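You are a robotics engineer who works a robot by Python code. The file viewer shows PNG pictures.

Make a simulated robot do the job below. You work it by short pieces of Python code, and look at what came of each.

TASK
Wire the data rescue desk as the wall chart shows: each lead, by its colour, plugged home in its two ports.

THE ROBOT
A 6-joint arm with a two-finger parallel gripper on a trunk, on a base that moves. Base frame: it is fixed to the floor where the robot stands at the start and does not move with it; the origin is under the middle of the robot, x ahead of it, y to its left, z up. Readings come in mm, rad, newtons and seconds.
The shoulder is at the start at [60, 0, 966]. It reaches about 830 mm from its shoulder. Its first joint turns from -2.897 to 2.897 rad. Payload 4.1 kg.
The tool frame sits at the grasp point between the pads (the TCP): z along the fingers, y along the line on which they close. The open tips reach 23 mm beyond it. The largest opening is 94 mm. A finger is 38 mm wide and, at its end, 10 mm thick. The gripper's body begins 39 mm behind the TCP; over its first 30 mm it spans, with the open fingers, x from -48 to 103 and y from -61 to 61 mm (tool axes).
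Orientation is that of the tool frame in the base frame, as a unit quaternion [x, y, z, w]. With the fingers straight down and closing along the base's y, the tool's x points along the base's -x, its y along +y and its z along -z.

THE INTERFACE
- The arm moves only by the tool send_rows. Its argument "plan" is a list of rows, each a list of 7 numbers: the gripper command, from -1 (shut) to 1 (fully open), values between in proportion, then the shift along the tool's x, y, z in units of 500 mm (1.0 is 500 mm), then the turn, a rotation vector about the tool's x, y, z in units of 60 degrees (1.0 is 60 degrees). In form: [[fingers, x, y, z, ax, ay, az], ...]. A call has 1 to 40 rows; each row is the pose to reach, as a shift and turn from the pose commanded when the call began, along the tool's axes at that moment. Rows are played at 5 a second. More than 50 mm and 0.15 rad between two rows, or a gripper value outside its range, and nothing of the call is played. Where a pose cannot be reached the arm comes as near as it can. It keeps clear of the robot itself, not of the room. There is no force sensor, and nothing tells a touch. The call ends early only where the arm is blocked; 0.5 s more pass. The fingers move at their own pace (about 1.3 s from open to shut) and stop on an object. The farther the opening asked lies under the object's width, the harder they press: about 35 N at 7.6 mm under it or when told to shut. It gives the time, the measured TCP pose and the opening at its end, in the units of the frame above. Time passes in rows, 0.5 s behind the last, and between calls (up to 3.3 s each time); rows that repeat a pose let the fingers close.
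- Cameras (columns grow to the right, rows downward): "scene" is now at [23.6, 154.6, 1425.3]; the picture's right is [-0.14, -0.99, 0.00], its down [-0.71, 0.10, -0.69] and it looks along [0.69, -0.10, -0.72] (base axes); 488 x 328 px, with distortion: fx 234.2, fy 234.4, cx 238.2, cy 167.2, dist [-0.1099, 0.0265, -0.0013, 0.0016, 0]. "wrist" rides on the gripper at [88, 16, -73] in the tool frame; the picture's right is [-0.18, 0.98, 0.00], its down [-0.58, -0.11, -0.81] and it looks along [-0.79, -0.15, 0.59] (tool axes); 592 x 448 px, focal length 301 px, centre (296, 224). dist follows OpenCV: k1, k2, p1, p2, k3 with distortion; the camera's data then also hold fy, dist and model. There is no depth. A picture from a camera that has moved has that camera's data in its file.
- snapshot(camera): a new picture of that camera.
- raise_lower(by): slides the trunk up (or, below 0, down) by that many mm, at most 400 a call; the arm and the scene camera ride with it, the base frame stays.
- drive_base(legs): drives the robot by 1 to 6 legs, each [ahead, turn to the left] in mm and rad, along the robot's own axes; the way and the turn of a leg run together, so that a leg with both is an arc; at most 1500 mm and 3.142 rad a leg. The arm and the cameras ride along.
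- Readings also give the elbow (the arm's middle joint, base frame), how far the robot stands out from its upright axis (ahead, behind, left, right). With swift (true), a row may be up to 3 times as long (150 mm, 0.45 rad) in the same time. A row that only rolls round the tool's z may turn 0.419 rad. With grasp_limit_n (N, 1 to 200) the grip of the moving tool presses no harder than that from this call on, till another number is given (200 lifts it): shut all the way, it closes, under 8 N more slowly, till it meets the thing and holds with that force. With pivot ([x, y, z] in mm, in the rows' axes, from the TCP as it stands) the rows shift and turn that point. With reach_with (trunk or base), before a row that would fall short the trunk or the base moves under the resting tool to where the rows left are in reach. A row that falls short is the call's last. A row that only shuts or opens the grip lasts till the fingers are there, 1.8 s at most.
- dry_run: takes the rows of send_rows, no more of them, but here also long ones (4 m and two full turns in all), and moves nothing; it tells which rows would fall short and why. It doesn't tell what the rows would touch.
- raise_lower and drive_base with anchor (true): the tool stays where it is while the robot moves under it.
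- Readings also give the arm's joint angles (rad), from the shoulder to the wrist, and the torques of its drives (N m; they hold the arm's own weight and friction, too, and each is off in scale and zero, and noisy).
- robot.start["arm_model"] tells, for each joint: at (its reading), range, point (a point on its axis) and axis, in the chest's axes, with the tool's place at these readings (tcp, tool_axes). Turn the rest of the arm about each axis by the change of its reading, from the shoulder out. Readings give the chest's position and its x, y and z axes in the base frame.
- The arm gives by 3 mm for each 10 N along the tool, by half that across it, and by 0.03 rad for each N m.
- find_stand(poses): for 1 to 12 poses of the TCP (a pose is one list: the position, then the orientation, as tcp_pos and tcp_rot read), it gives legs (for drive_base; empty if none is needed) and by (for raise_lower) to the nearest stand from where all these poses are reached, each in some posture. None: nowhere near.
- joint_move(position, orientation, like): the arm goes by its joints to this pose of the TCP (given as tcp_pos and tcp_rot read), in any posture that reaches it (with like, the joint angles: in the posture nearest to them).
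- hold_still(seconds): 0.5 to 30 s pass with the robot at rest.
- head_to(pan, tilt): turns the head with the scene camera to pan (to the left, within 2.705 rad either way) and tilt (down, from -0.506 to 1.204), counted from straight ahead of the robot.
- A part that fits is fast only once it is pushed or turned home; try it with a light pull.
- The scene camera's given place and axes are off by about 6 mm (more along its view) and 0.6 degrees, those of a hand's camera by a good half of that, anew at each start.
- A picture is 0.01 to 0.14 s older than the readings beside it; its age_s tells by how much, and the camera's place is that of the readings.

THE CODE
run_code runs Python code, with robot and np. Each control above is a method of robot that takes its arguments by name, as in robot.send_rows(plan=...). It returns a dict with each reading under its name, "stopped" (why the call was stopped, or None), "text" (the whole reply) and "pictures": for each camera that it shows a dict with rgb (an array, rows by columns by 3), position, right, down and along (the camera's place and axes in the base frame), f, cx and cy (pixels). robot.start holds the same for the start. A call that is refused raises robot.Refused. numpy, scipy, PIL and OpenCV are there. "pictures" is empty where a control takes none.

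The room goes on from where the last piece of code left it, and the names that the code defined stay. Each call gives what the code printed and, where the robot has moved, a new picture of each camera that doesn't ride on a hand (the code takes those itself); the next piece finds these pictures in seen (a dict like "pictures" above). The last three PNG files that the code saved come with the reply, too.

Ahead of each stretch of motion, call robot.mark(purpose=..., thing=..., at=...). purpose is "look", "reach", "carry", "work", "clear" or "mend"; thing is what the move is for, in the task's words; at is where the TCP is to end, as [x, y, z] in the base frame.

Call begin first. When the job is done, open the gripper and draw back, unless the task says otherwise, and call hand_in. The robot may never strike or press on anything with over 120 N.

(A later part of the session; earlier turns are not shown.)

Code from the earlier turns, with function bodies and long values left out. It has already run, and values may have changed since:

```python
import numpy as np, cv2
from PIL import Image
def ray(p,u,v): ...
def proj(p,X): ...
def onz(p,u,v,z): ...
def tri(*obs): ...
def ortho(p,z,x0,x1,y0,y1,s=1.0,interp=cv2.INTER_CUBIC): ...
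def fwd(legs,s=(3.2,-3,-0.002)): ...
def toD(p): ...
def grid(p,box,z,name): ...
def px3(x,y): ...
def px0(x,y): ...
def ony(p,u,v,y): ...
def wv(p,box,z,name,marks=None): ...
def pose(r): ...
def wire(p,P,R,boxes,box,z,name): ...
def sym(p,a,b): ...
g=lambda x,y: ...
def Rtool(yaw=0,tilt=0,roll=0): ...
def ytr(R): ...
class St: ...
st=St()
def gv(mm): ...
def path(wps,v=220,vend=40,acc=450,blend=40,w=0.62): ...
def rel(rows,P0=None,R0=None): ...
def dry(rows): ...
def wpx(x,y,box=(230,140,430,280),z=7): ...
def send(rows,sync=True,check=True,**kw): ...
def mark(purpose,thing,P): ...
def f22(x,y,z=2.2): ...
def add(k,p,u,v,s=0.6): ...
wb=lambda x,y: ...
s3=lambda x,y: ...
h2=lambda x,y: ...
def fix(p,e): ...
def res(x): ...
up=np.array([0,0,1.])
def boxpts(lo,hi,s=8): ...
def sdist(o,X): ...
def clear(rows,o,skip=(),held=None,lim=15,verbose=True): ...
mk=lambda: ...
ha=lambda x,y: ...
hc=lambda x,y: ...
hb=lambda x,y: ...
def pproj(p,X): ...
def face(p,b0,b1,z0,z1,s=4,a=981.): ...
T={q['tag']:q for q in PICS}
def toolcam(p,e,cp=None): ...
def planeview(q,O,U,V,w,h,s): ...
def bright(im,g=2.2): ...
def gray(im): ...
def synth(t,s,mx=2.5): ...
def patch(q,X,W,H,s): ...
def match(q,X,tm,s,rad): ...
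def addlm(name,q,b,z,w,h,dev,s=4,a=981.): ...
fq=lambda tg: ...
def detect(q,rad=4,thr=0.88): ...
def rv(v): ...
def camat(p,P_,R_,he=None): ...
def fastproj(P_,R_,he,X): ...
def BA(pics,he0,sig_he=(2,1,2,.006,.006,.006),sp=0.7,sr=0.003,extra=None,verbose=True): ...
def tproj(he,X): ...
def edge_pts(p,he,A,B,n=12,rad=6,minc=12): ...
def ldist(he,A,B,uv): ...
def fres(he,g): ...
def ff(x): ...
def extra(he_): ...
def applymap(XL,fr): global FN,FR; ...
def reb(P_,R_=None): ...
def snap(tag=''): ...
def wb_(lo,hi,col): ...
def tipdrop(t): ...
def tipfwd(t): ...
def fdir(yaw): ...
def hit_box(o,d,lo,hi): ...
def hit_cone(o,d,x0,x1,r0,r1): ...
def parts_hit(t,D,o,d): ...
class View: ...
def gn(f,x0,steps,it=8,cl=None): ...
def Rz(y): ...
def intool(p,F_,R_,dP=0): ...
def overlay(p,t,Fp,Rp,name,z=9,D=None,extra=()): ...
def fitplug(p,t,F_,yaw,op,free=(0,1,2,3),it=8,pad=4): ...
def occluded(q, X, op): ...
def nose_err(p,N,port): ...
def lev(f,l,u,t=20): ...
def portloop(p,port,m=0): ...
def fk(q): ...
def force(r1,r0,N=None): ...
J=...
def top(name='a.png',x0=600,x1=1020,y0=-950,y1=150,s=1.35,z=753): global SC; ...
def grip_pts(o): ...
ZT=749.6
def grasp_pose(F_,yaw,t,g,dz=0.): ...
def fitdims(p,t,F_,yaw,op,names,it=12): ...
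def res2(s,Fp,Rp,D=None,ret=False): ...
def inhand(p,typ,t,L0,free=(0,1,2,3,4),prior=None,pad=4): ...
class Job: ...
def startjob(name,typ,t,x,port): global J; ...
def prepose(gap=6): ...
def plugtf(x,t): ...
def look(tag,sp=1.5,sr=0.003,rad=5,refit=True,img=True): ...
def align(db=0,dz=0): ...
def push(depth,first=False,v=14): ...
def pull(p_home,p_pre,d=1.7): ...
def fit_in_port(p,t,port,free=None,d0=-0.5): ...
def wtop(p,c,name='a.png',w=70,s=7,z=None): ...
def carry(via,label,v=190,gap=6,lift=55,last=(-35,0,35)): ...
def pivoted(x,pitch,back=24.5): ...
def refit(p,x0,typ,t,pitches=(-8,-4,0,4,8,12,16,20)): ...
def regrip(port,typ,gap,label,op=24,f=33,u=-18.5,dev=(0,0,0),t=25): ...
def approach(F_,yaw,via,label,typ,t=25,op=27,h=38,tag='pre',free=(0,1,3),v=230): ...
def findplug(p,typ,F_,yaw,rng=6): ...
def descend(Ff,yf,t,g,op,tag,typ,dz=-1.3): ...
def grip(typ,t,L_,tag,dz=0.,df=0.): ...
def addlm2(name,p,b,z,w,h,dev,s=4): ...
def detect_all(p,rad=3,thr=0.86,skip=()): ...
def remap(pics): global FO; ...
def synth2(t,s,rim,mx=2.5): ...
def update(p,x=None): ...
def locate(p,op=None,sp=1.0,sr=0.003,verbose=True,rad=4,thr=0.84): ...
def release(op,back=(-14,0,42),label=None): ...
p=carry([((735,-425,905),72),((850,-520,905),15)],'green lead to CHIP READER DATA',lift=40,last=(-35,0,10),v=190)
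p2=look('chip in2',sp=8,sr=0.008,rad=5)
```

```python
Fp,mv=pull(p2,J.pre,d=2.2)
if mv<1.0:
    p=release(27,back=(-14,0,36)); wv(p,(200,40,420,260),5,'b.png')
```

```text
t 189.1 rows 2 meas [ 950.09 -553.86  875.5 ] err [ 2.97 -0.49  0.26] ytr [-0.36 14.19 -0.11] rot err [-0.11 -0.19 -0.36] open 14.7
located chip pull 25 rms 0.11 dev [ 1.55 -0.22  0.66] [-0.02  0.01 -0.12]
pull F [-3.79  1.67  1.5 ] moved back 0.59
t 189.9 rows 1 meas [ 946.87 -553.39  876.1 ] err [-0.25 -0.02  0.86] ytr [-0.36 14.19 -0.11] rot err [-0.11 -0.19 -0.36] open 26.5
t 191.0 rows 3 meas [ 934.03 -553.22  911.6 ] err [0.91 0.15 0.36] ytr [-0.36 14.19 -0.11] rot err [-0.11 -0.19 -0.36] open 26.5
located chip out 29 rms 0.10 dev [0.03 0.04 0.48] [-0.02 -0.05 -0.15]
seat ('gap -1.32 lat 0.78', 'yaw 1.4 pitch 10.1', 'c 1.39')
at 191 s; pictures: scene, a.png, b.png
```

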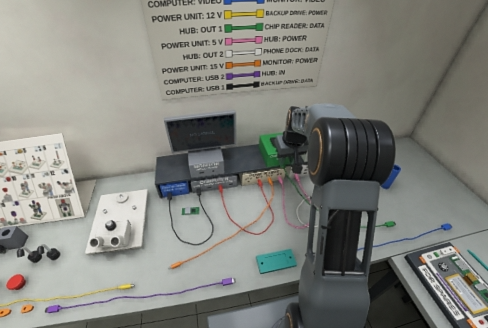

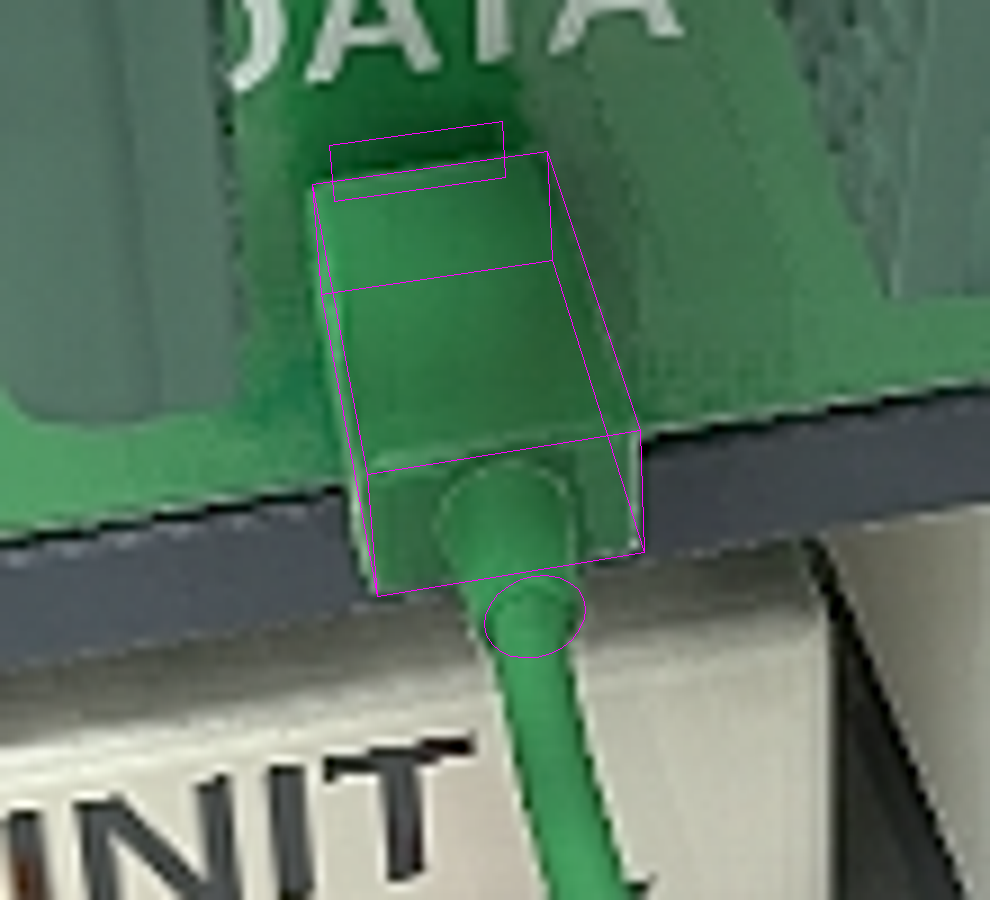

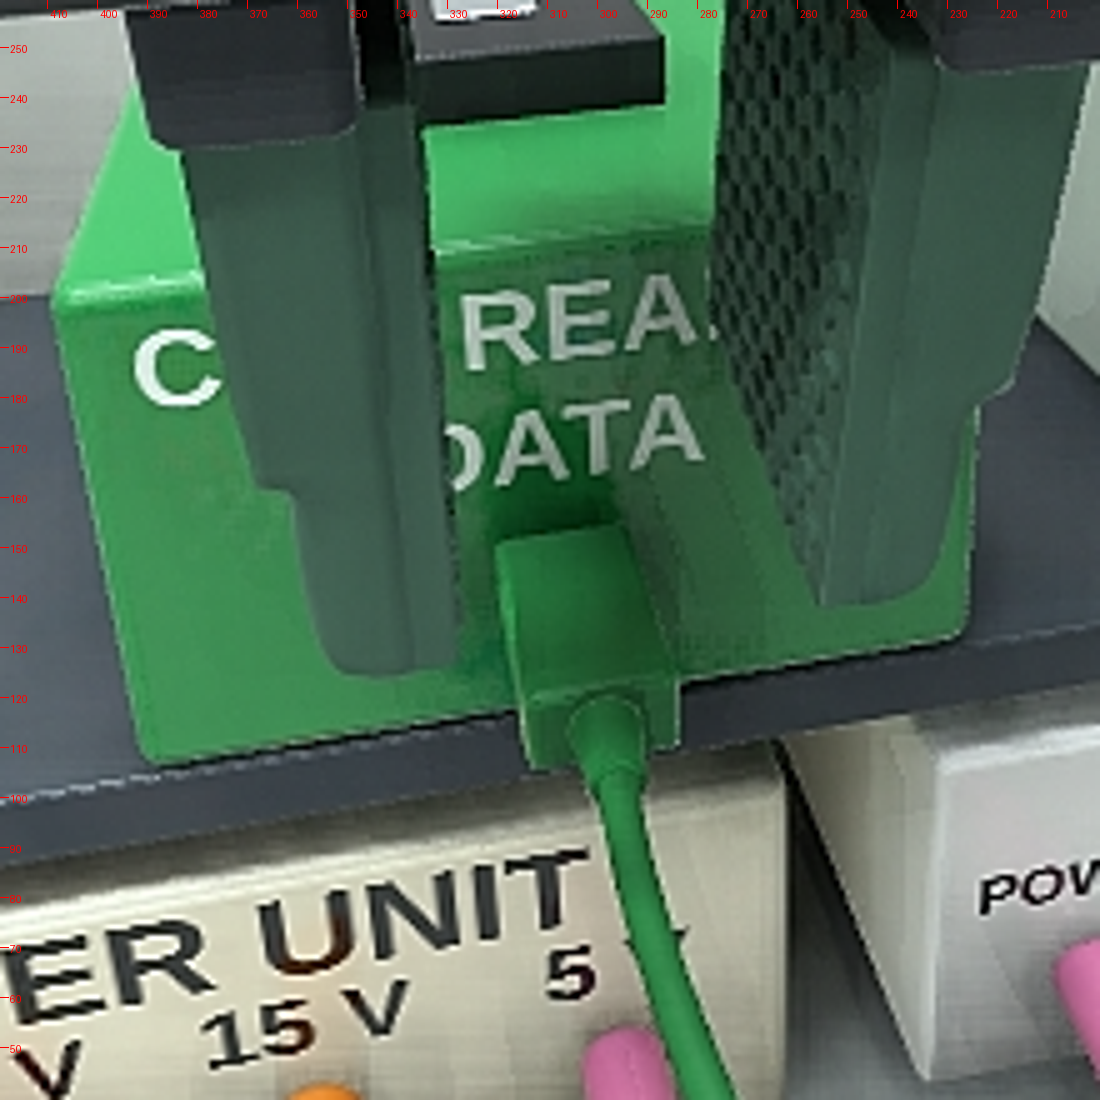

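```python
p=approach((694,-887),-91,[((880,-590,925),-12),((720,-790,885),-80)],'green lead',"u",t=25,op=27,h=36,tag='greenR pre')
Ff,yf,c=findplug(p,'u',(694,-887),-91)
```

```text
near: {}
t 194.8 rows 17 meas [ 694.78 -857.93  815.5 ] err [0.29 0.68 1.28] ytr [-91.38  24.92  -0.21] rot err [ 0.09  0.21 -0.38] open 26.5
plug [ 691.23 -887.26  753.9 ] yaw -93.6 cost 0.52
at 195 s; pictures: scene, c.png, a.png, b.png
```

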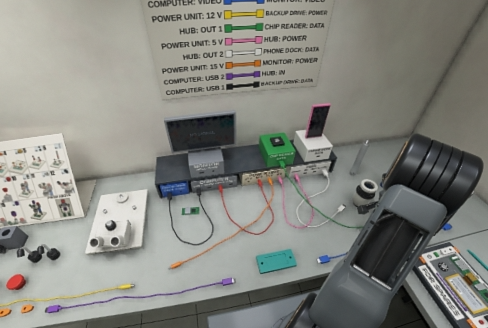

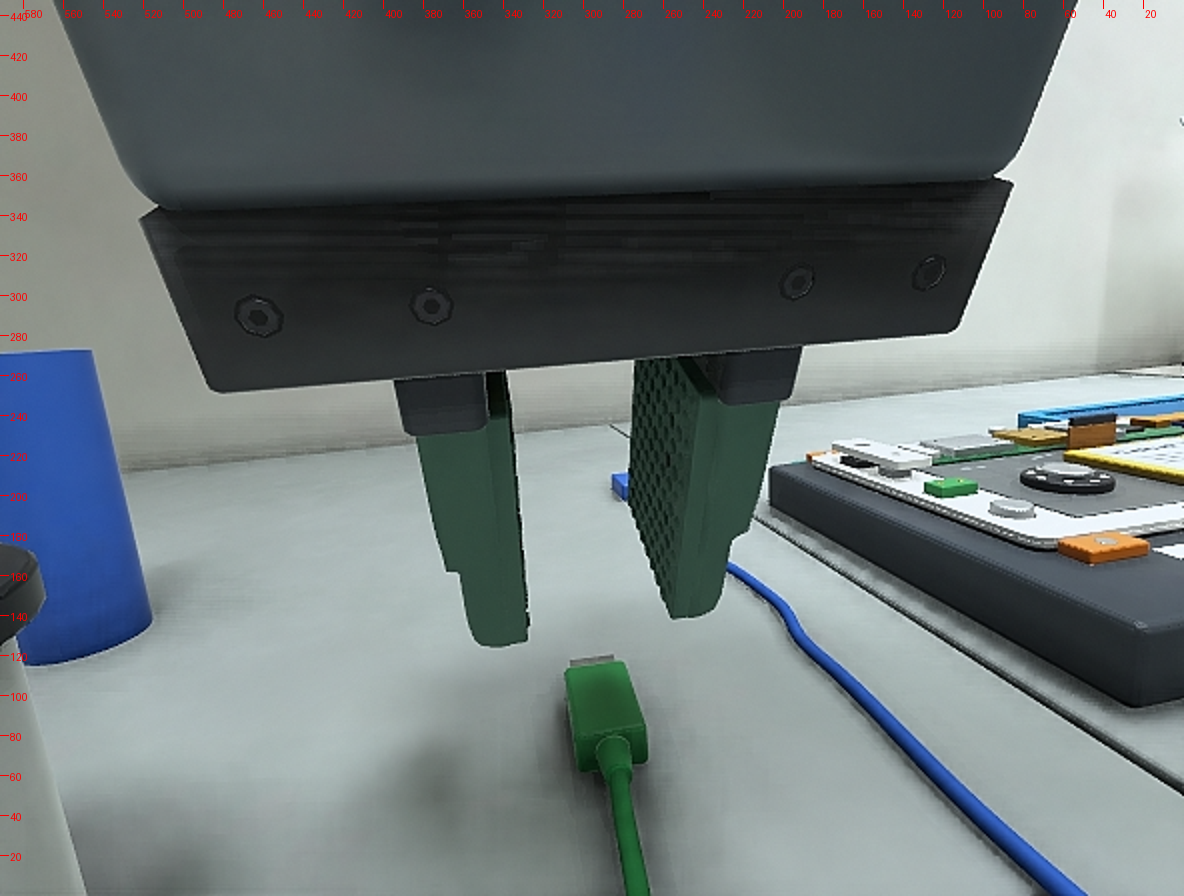

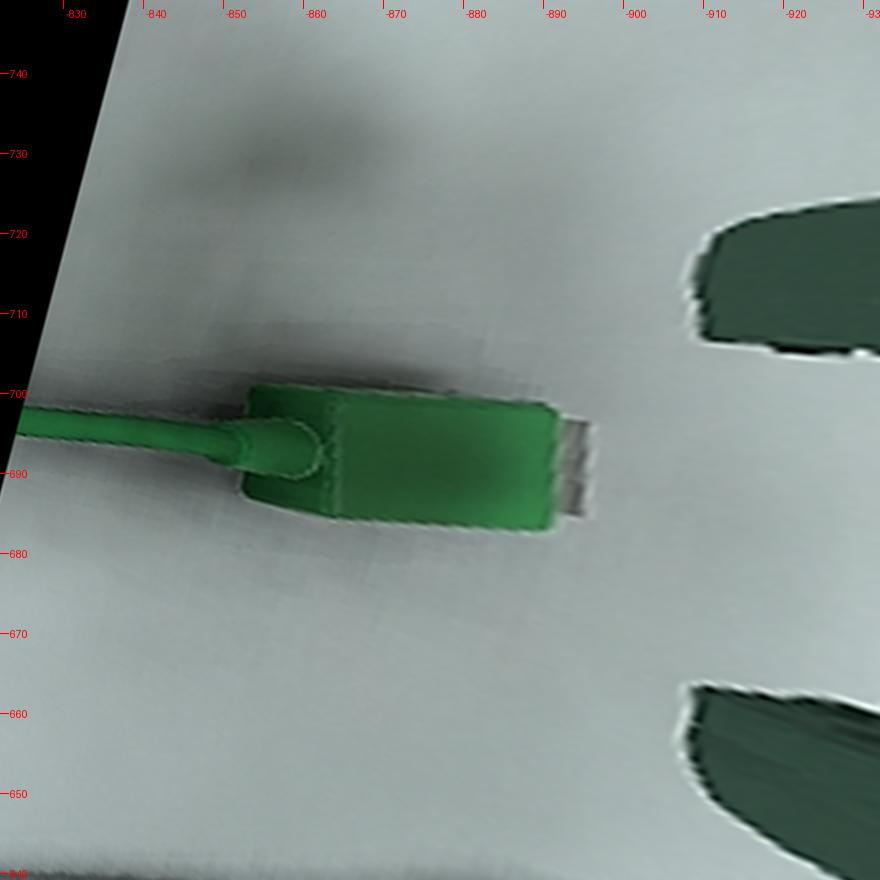

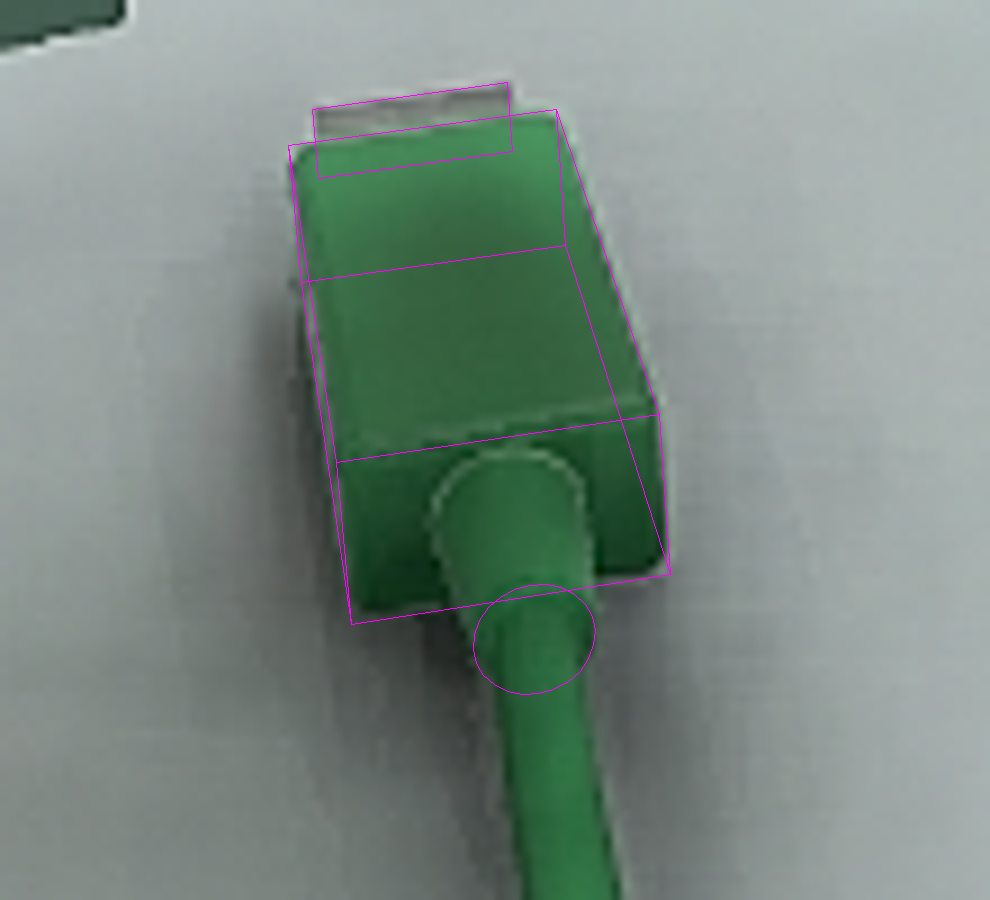

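```python
L_,dy=descend(Ff,yf,25,3.2,27,'greenR at','u',dz=-1.2)
if 3<L_[0]-tipfwd(25)<5.2 and abs(L_[1])<2.5 and abs(dy)<2:
    Image.open('a.png').save('b.png'); x=grip('u',25,L_,'greenR grip')
```

```text
t 195.9 rows 3 meas [ 693.13 -858.42  778.2 ] err [ 0.06 -0.7   1.18] ytr [-93.85  25.04  -0.02] rot err [-0.04  0.02 -0.26] open 26.5
F [-0.25  0.63 -1.99]
in hand by size [ 30.25  -0.   -24.47] by touch [ 31.07  -0.09 -24.77] g 4.68 dyaw -0.19 cost 0.64
t 196.6 rows 1 meas [ 693.01 -858.17  778.2 ] err [ 0.02 -0.45  1.18] ytr [-93.85  25.04  -0.02] rot err [-0.04  0.02 -0.26] open 14.8
F [-0.22  0.97  0.72]
fit [ 31.88  -0.11 -24.77  -0.1    0.  ] c 0.60
at 197 s; pictures: scene, b.png, a.png
```

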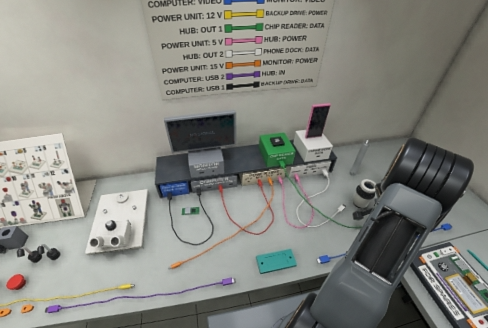

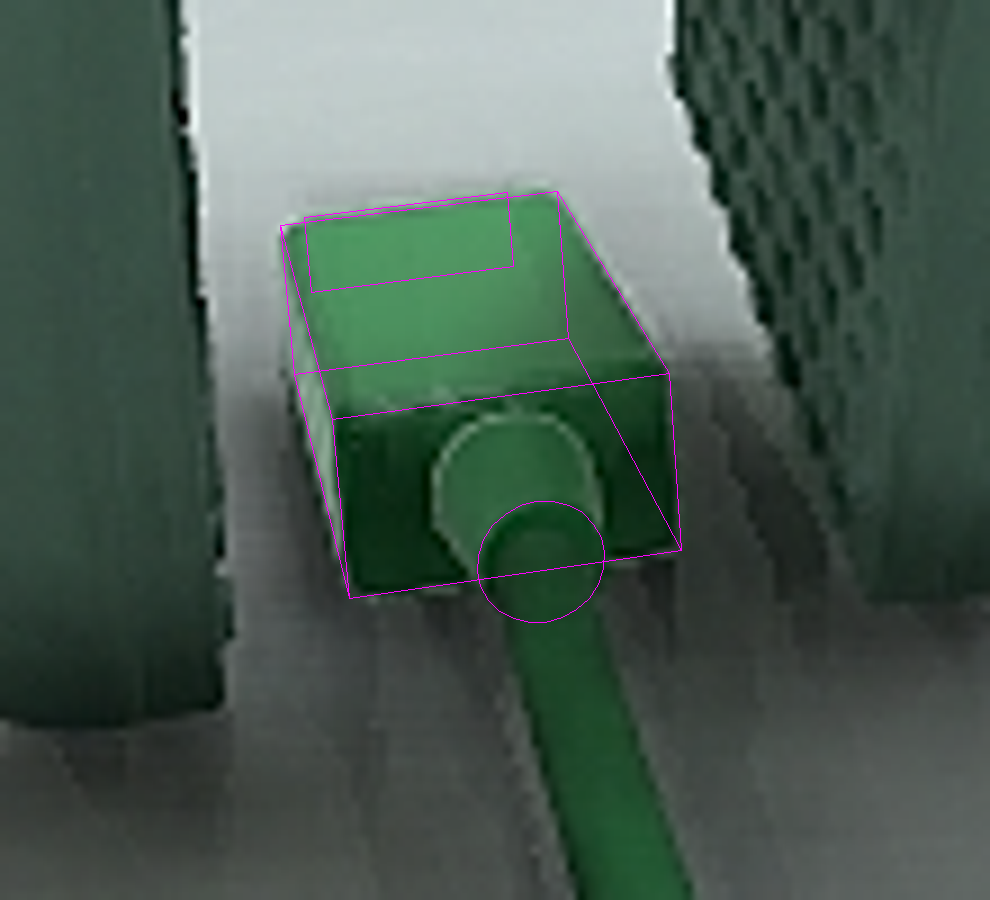

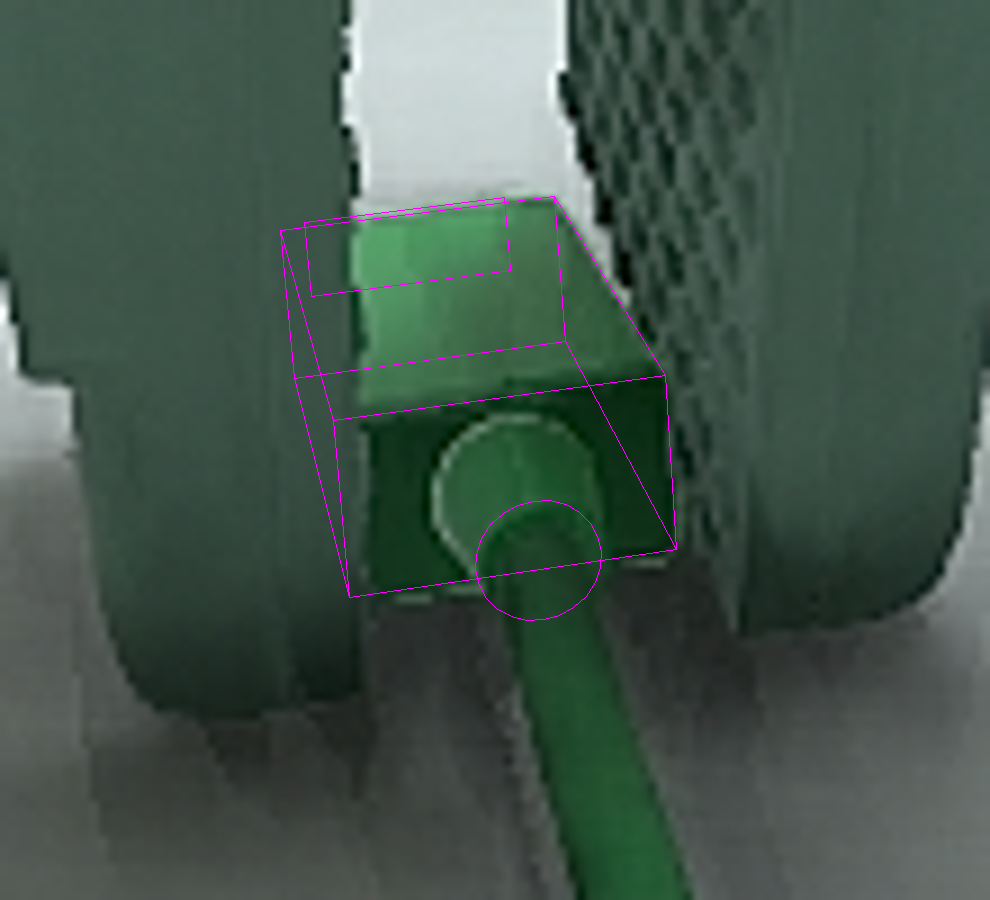

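```python
startjob('green','u',25,[31.3,-0.1,-24.6,-0.1,0],'OUT1')
via=[((725,-770,822),-55),((810,-708,822),-8)]
Ppi=prepose(6)
rows=path([(st.P+up*35,st.R,-1)]+[(np.array(a,float),Rtool(b,25),-1) for a,b in via]+[(Ppi+[-35,0,18],J.R,-1),(Ppi,J.R,-1)],v=170,vend=20,blend=45)
held=boxpts((0,-8,-29),(39,8,-20),4)@Rtool(0,25)
c=clear(rows,15,held=held,lim=25)
if min(v[0] for k,v in c.items() if k[1]=='lens')>10 if any(k[1]=='lens' for k in c) else True:
    p=carry(via,'green lead to HUB OUT 1',lift=35,last=(-35,0,18),v=170); top('c.png',600,1020,-1120,-100,1.3)
```

```text
near: {('fing', 'lens'): (19.4, 11), ('fing', 'rack'): (16.5, 19), ('fing', 'table'): (3.8, 1), ('body', 'lens'): (23.8, 5), ('bump', 'rack'): (24.4, 19), ('bump', 'dock'): (16.4, 19), ('held', 'lens'): (11.0, 10), ('held', 'rack'): (4.4, 19), ('held', 'table'): (3.6, 1)}
near: {('fing', 'table'): (3.8, 1)}
t 200.8 rows 19 meas [ 932.23 -709.99  794.1 ] err [-0.85 -1.13 -0.34] ytr [-0.11 24.98  0.2 ] rot err [ 0.2   0.02 -0.11] open 14.8
located OUT1 pre 5 rms 0.03 dev [-0.37 -0.54  0.16] [ 0.19 -0.01  0.01]
in hand [ 31.3    0.01 -24.87   0.01  -0.12] c 0.44
nose-port [-6.07 -0.77 -0.64] +- [0.41 0.08 0.13] body gap 13.17 ytr [ 0.01 25.01  0.19]
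at 201 s; pictures: scene, a.png, b.png, c.png
```

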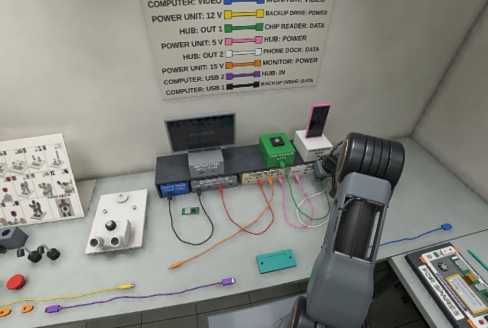

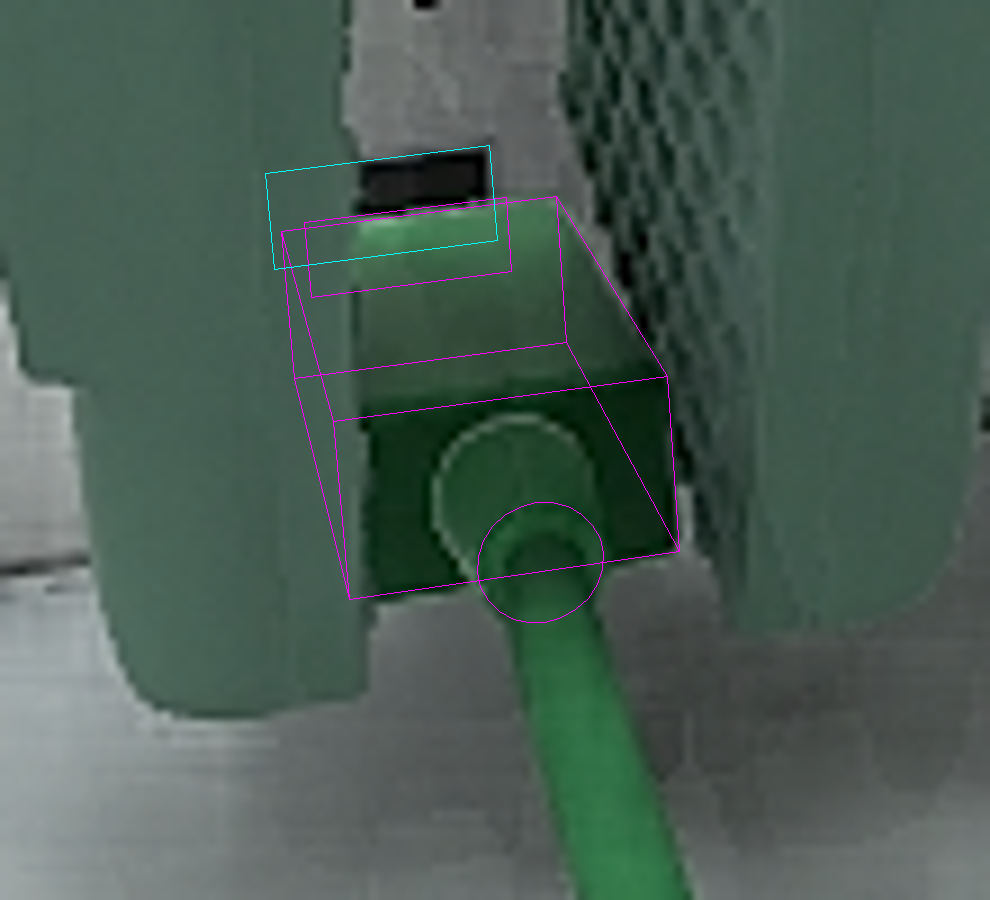

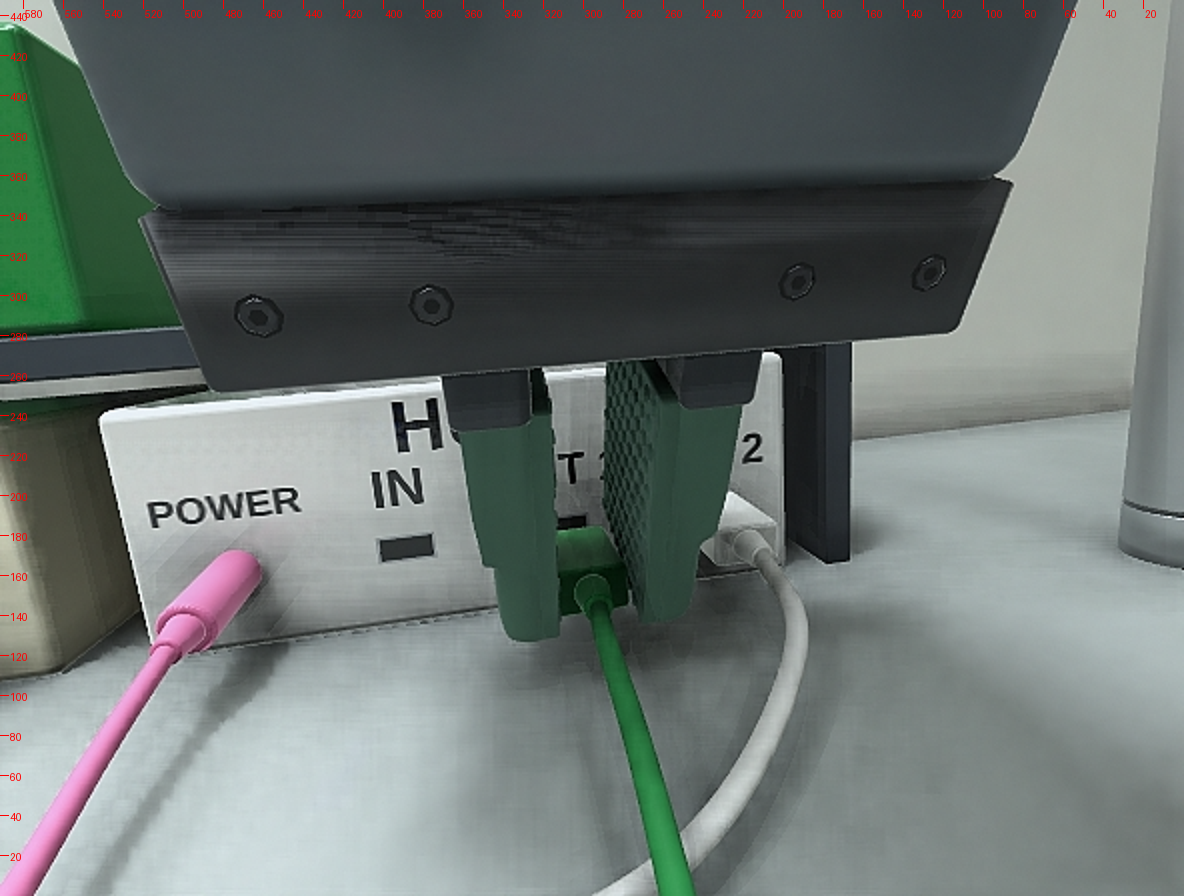

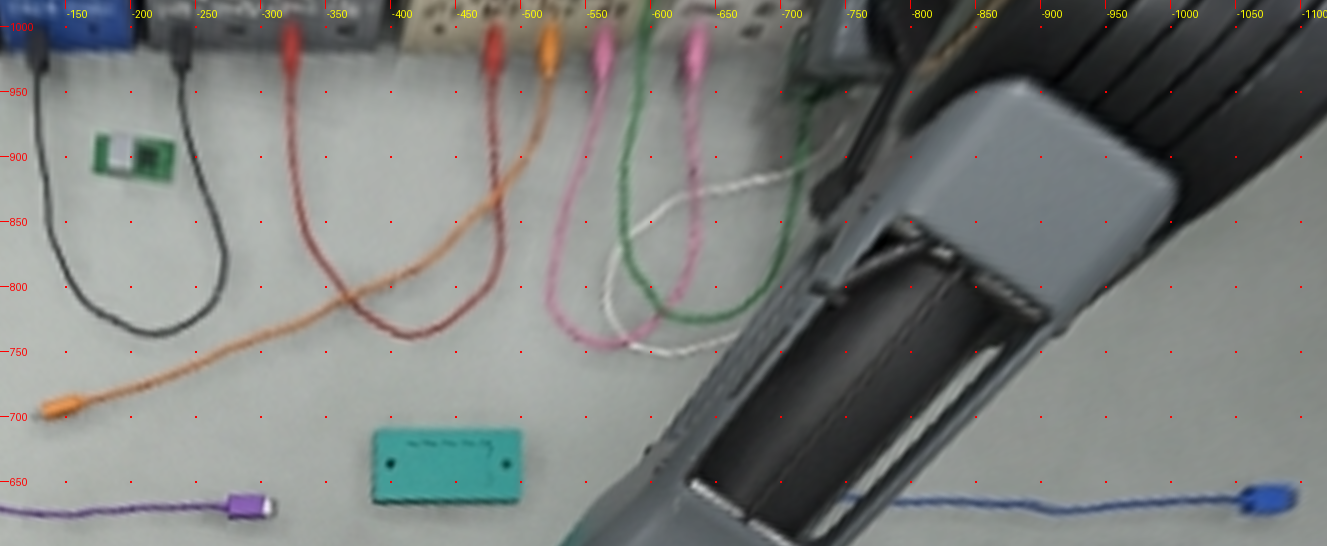

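```python
update(p,[31.3,0,-24.75,0,0]); align(dz=-0.3); push(8,True); p1=look('OUT1 in1',sp=4,sr=0.006,rad=5)
```

```text
nose-port [-6.07 -0.66 -0.79] [0.41 0.08 0.13]
t 202.2 rows 6 meas [ 942.52 -708.34  795.9 ] err [-4.63 -0.14  0.97] ytr [-0.09 24.42  0.41] rot err [ 0.41  0.58 -0.09] open 14.8
cmd depth 8 F [12.18 -0.65 -1.41]
located OUT1 in1 5 rms 0.03 dev [-5.43 -0.26  0.29] [ 0.3   0.06 -0.02]
in hand [ 31.3    0.03 -24.67   0.16   0.31] c 0.30
nose-port [ 2.91  0.32 -0.21] +- [0.39 0.08 0.12] body gap 4.19 ytr [-0.02 24.94  0.3 ]
at 202 s; pictures: scene, b.png, a.png
```

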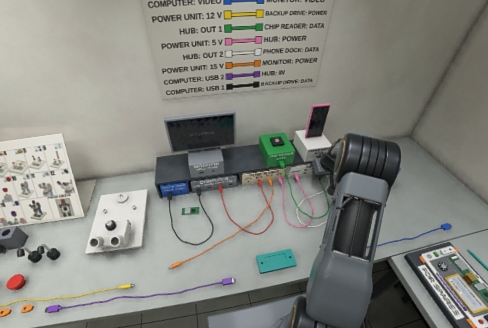

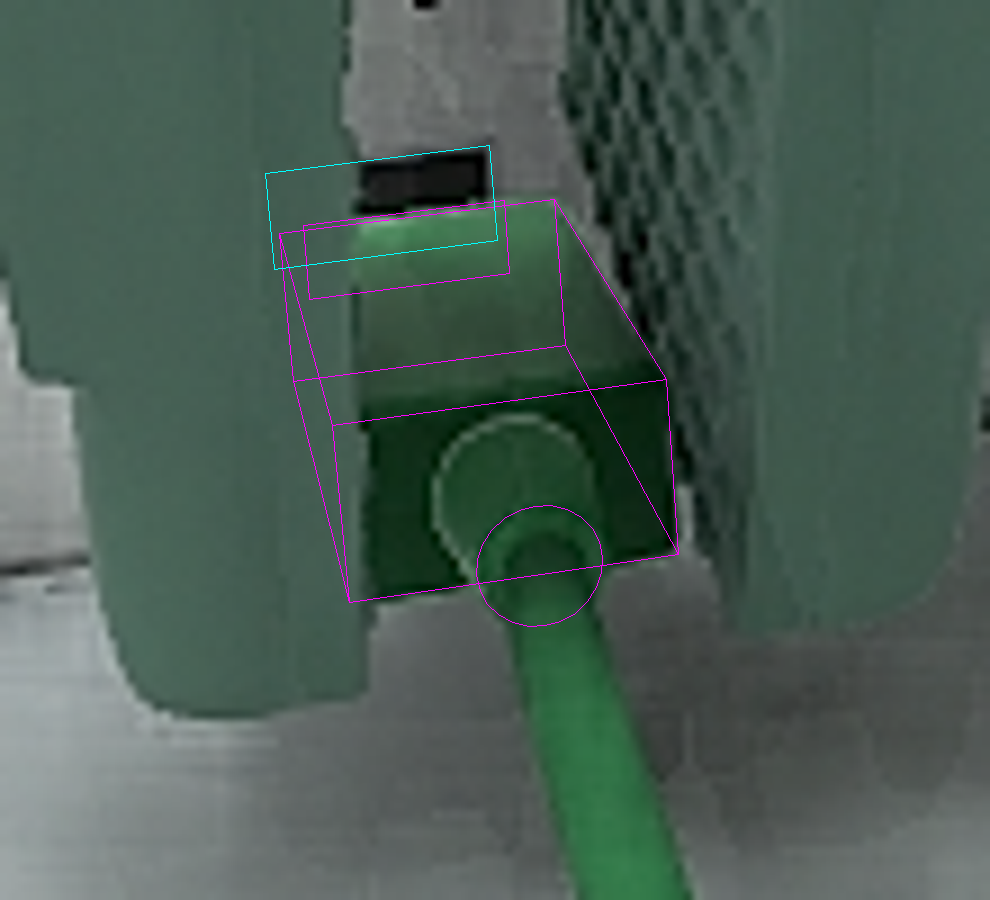

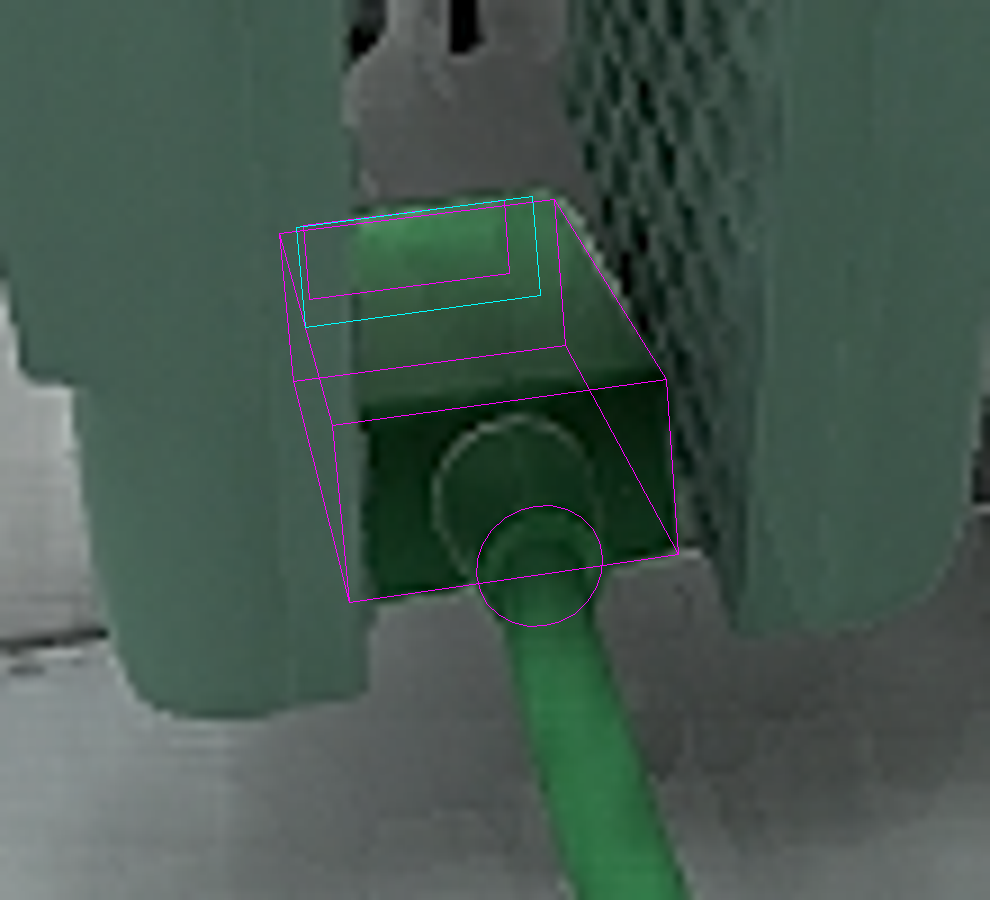

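```python
push(16); p2=look('OUT1 in2',sp=8,sr=0.008,rad=5)
```

```text
t 203.0 rows 3 meas [ 947.88 -707.53  796.  ] err [-7.28  0.67  1.07] ytr [ 0.02 24.06  0.44] rot err [0.44 0.94 0.02] open 14.8
cmd depth 16 F [22.08 -1.02 -3.  ]
located OUT1 in2 5 rms 0.05 dev [-9.11 -0.34  0.49] [ 0.32  0.22 -0.04]
in hand [ 31.3    0.07 -24.13   0.08   0.95] c 0.33
nose-port [ 7.17  0.24 -0.12] +- [0.4  0.1  0.13] body gap -0.07 ytr [-0.04 24.78  0.32]
at 203 s; pictures: scene, a.png
```

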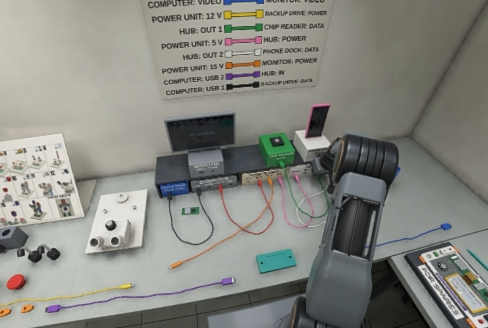

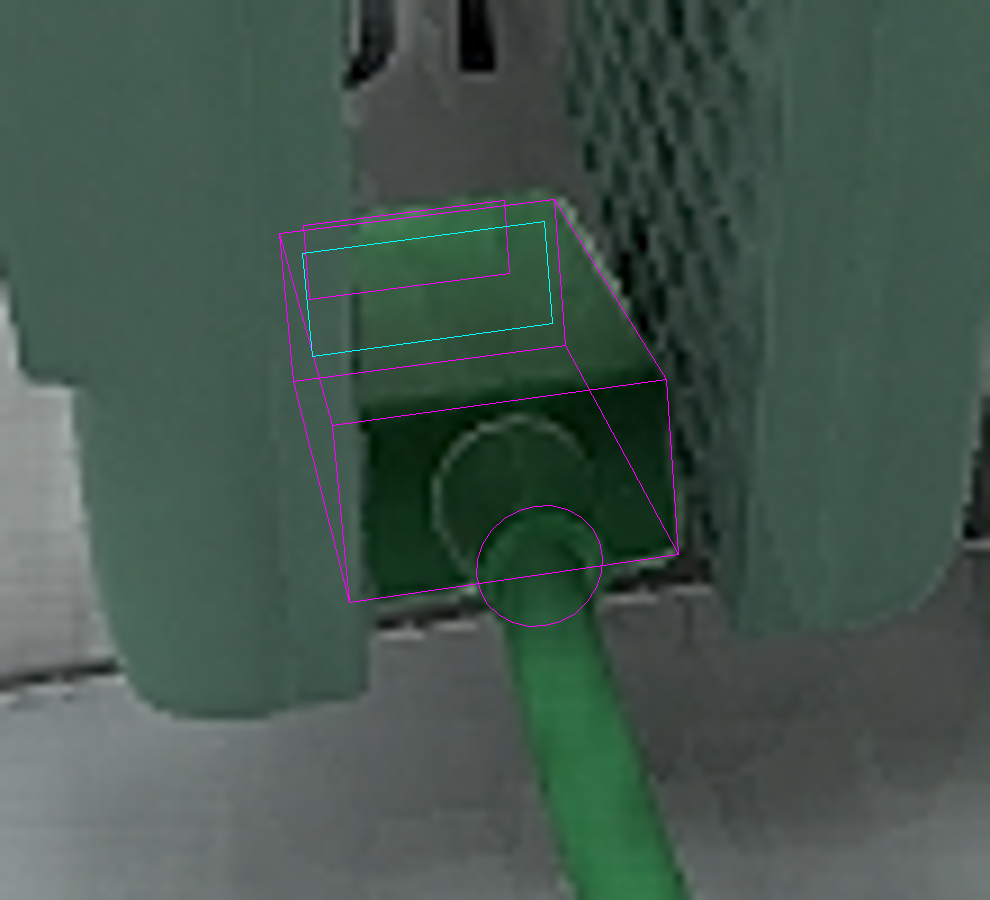

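```python
Fp,mv=pull(p2,J.pre,d=2.2)
if mv<1.2:
    p=release(27); wv(p,(200,40,420,260),5,'b.png')
```

```text
t 203.7 rows 2 meas [ 945.49 -708.62  795.4 ] err [ 1.27 -0.41  0.47] ytr [-0.14 25.07  0.07] rot err [ 0.07 -0.07 -0.14] open 14.8
located OUT1 pull 5 rms 0.04 dev [ 1.74 -0.19  0.23] [ 0.03 -0.06  0.01]
pull F [-2.49  2.07  1.41] moved back 0.09
t 204.4 rows 1 meas [ 943.76 -707.81  795.9 ] err [-0.46  0.39  0.97] ytr [-0.16 25.05 -0.04] rot err [-0.04 -0.05 -0.16] open 26.7
t 205.4 rows 3 meas [ 929.35 -707.31  837.5 ] err [-0.88  0.89  0.57] ytr [-0.16 25.05 -0.04] rot err [-0.04 -0.05 -0.16] open 26.7
located OUT1 out 4 rms 0.03 dev [-0.57  0.45  0.23] [ 0.01 -0.    0.06]
seat ('gap 0.21 lat 0.13', 'yaw -0.3 pitch 0.3', 'c 0.46')
at 205 s; pictures: scene, a.png, b.png
```

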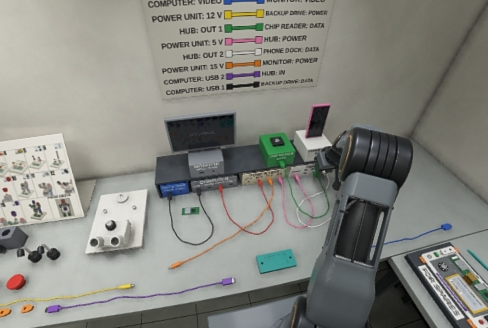

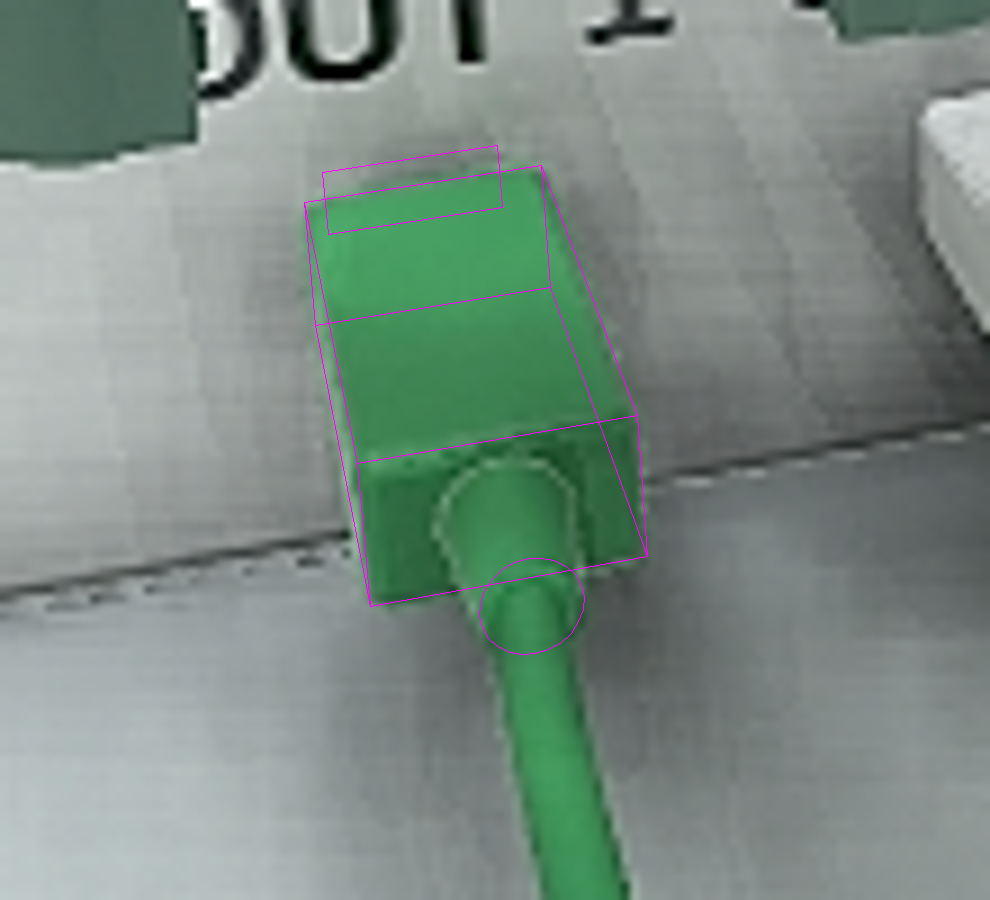

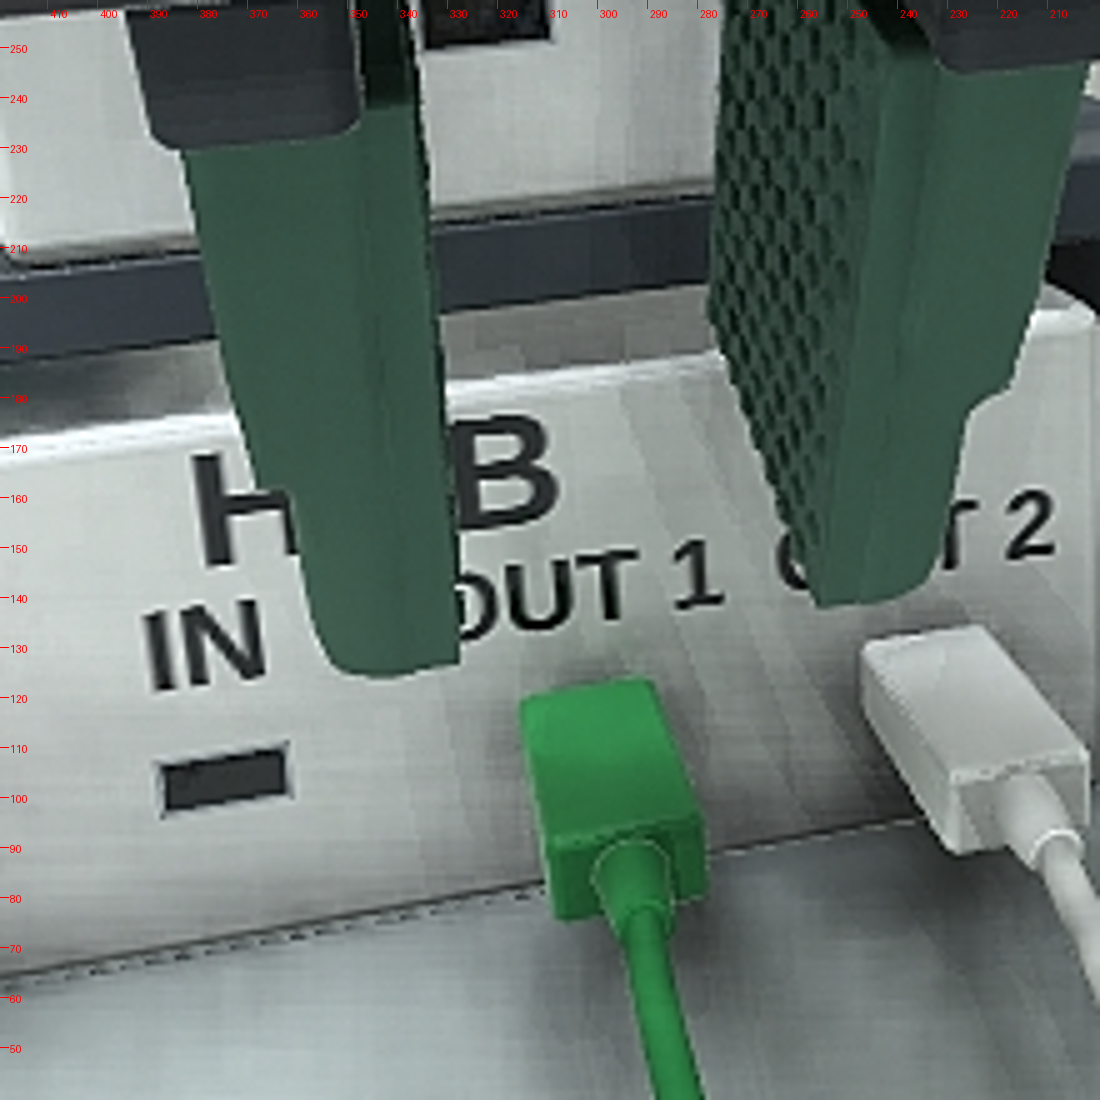

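```python
wtop(T['greenL pre'],(640,-580),'a.png',w=45,s=9,z=ZT+8.6)
wtop(T['greenL at'],(640,-580),'b.png',w=45,s=9,z=ZT+8.6)
wv(T['orangeR pre'],(270,205,340,265),12,'c.png')
```

```text
at 205 s; pictures: a.png, b.png, c.png
```

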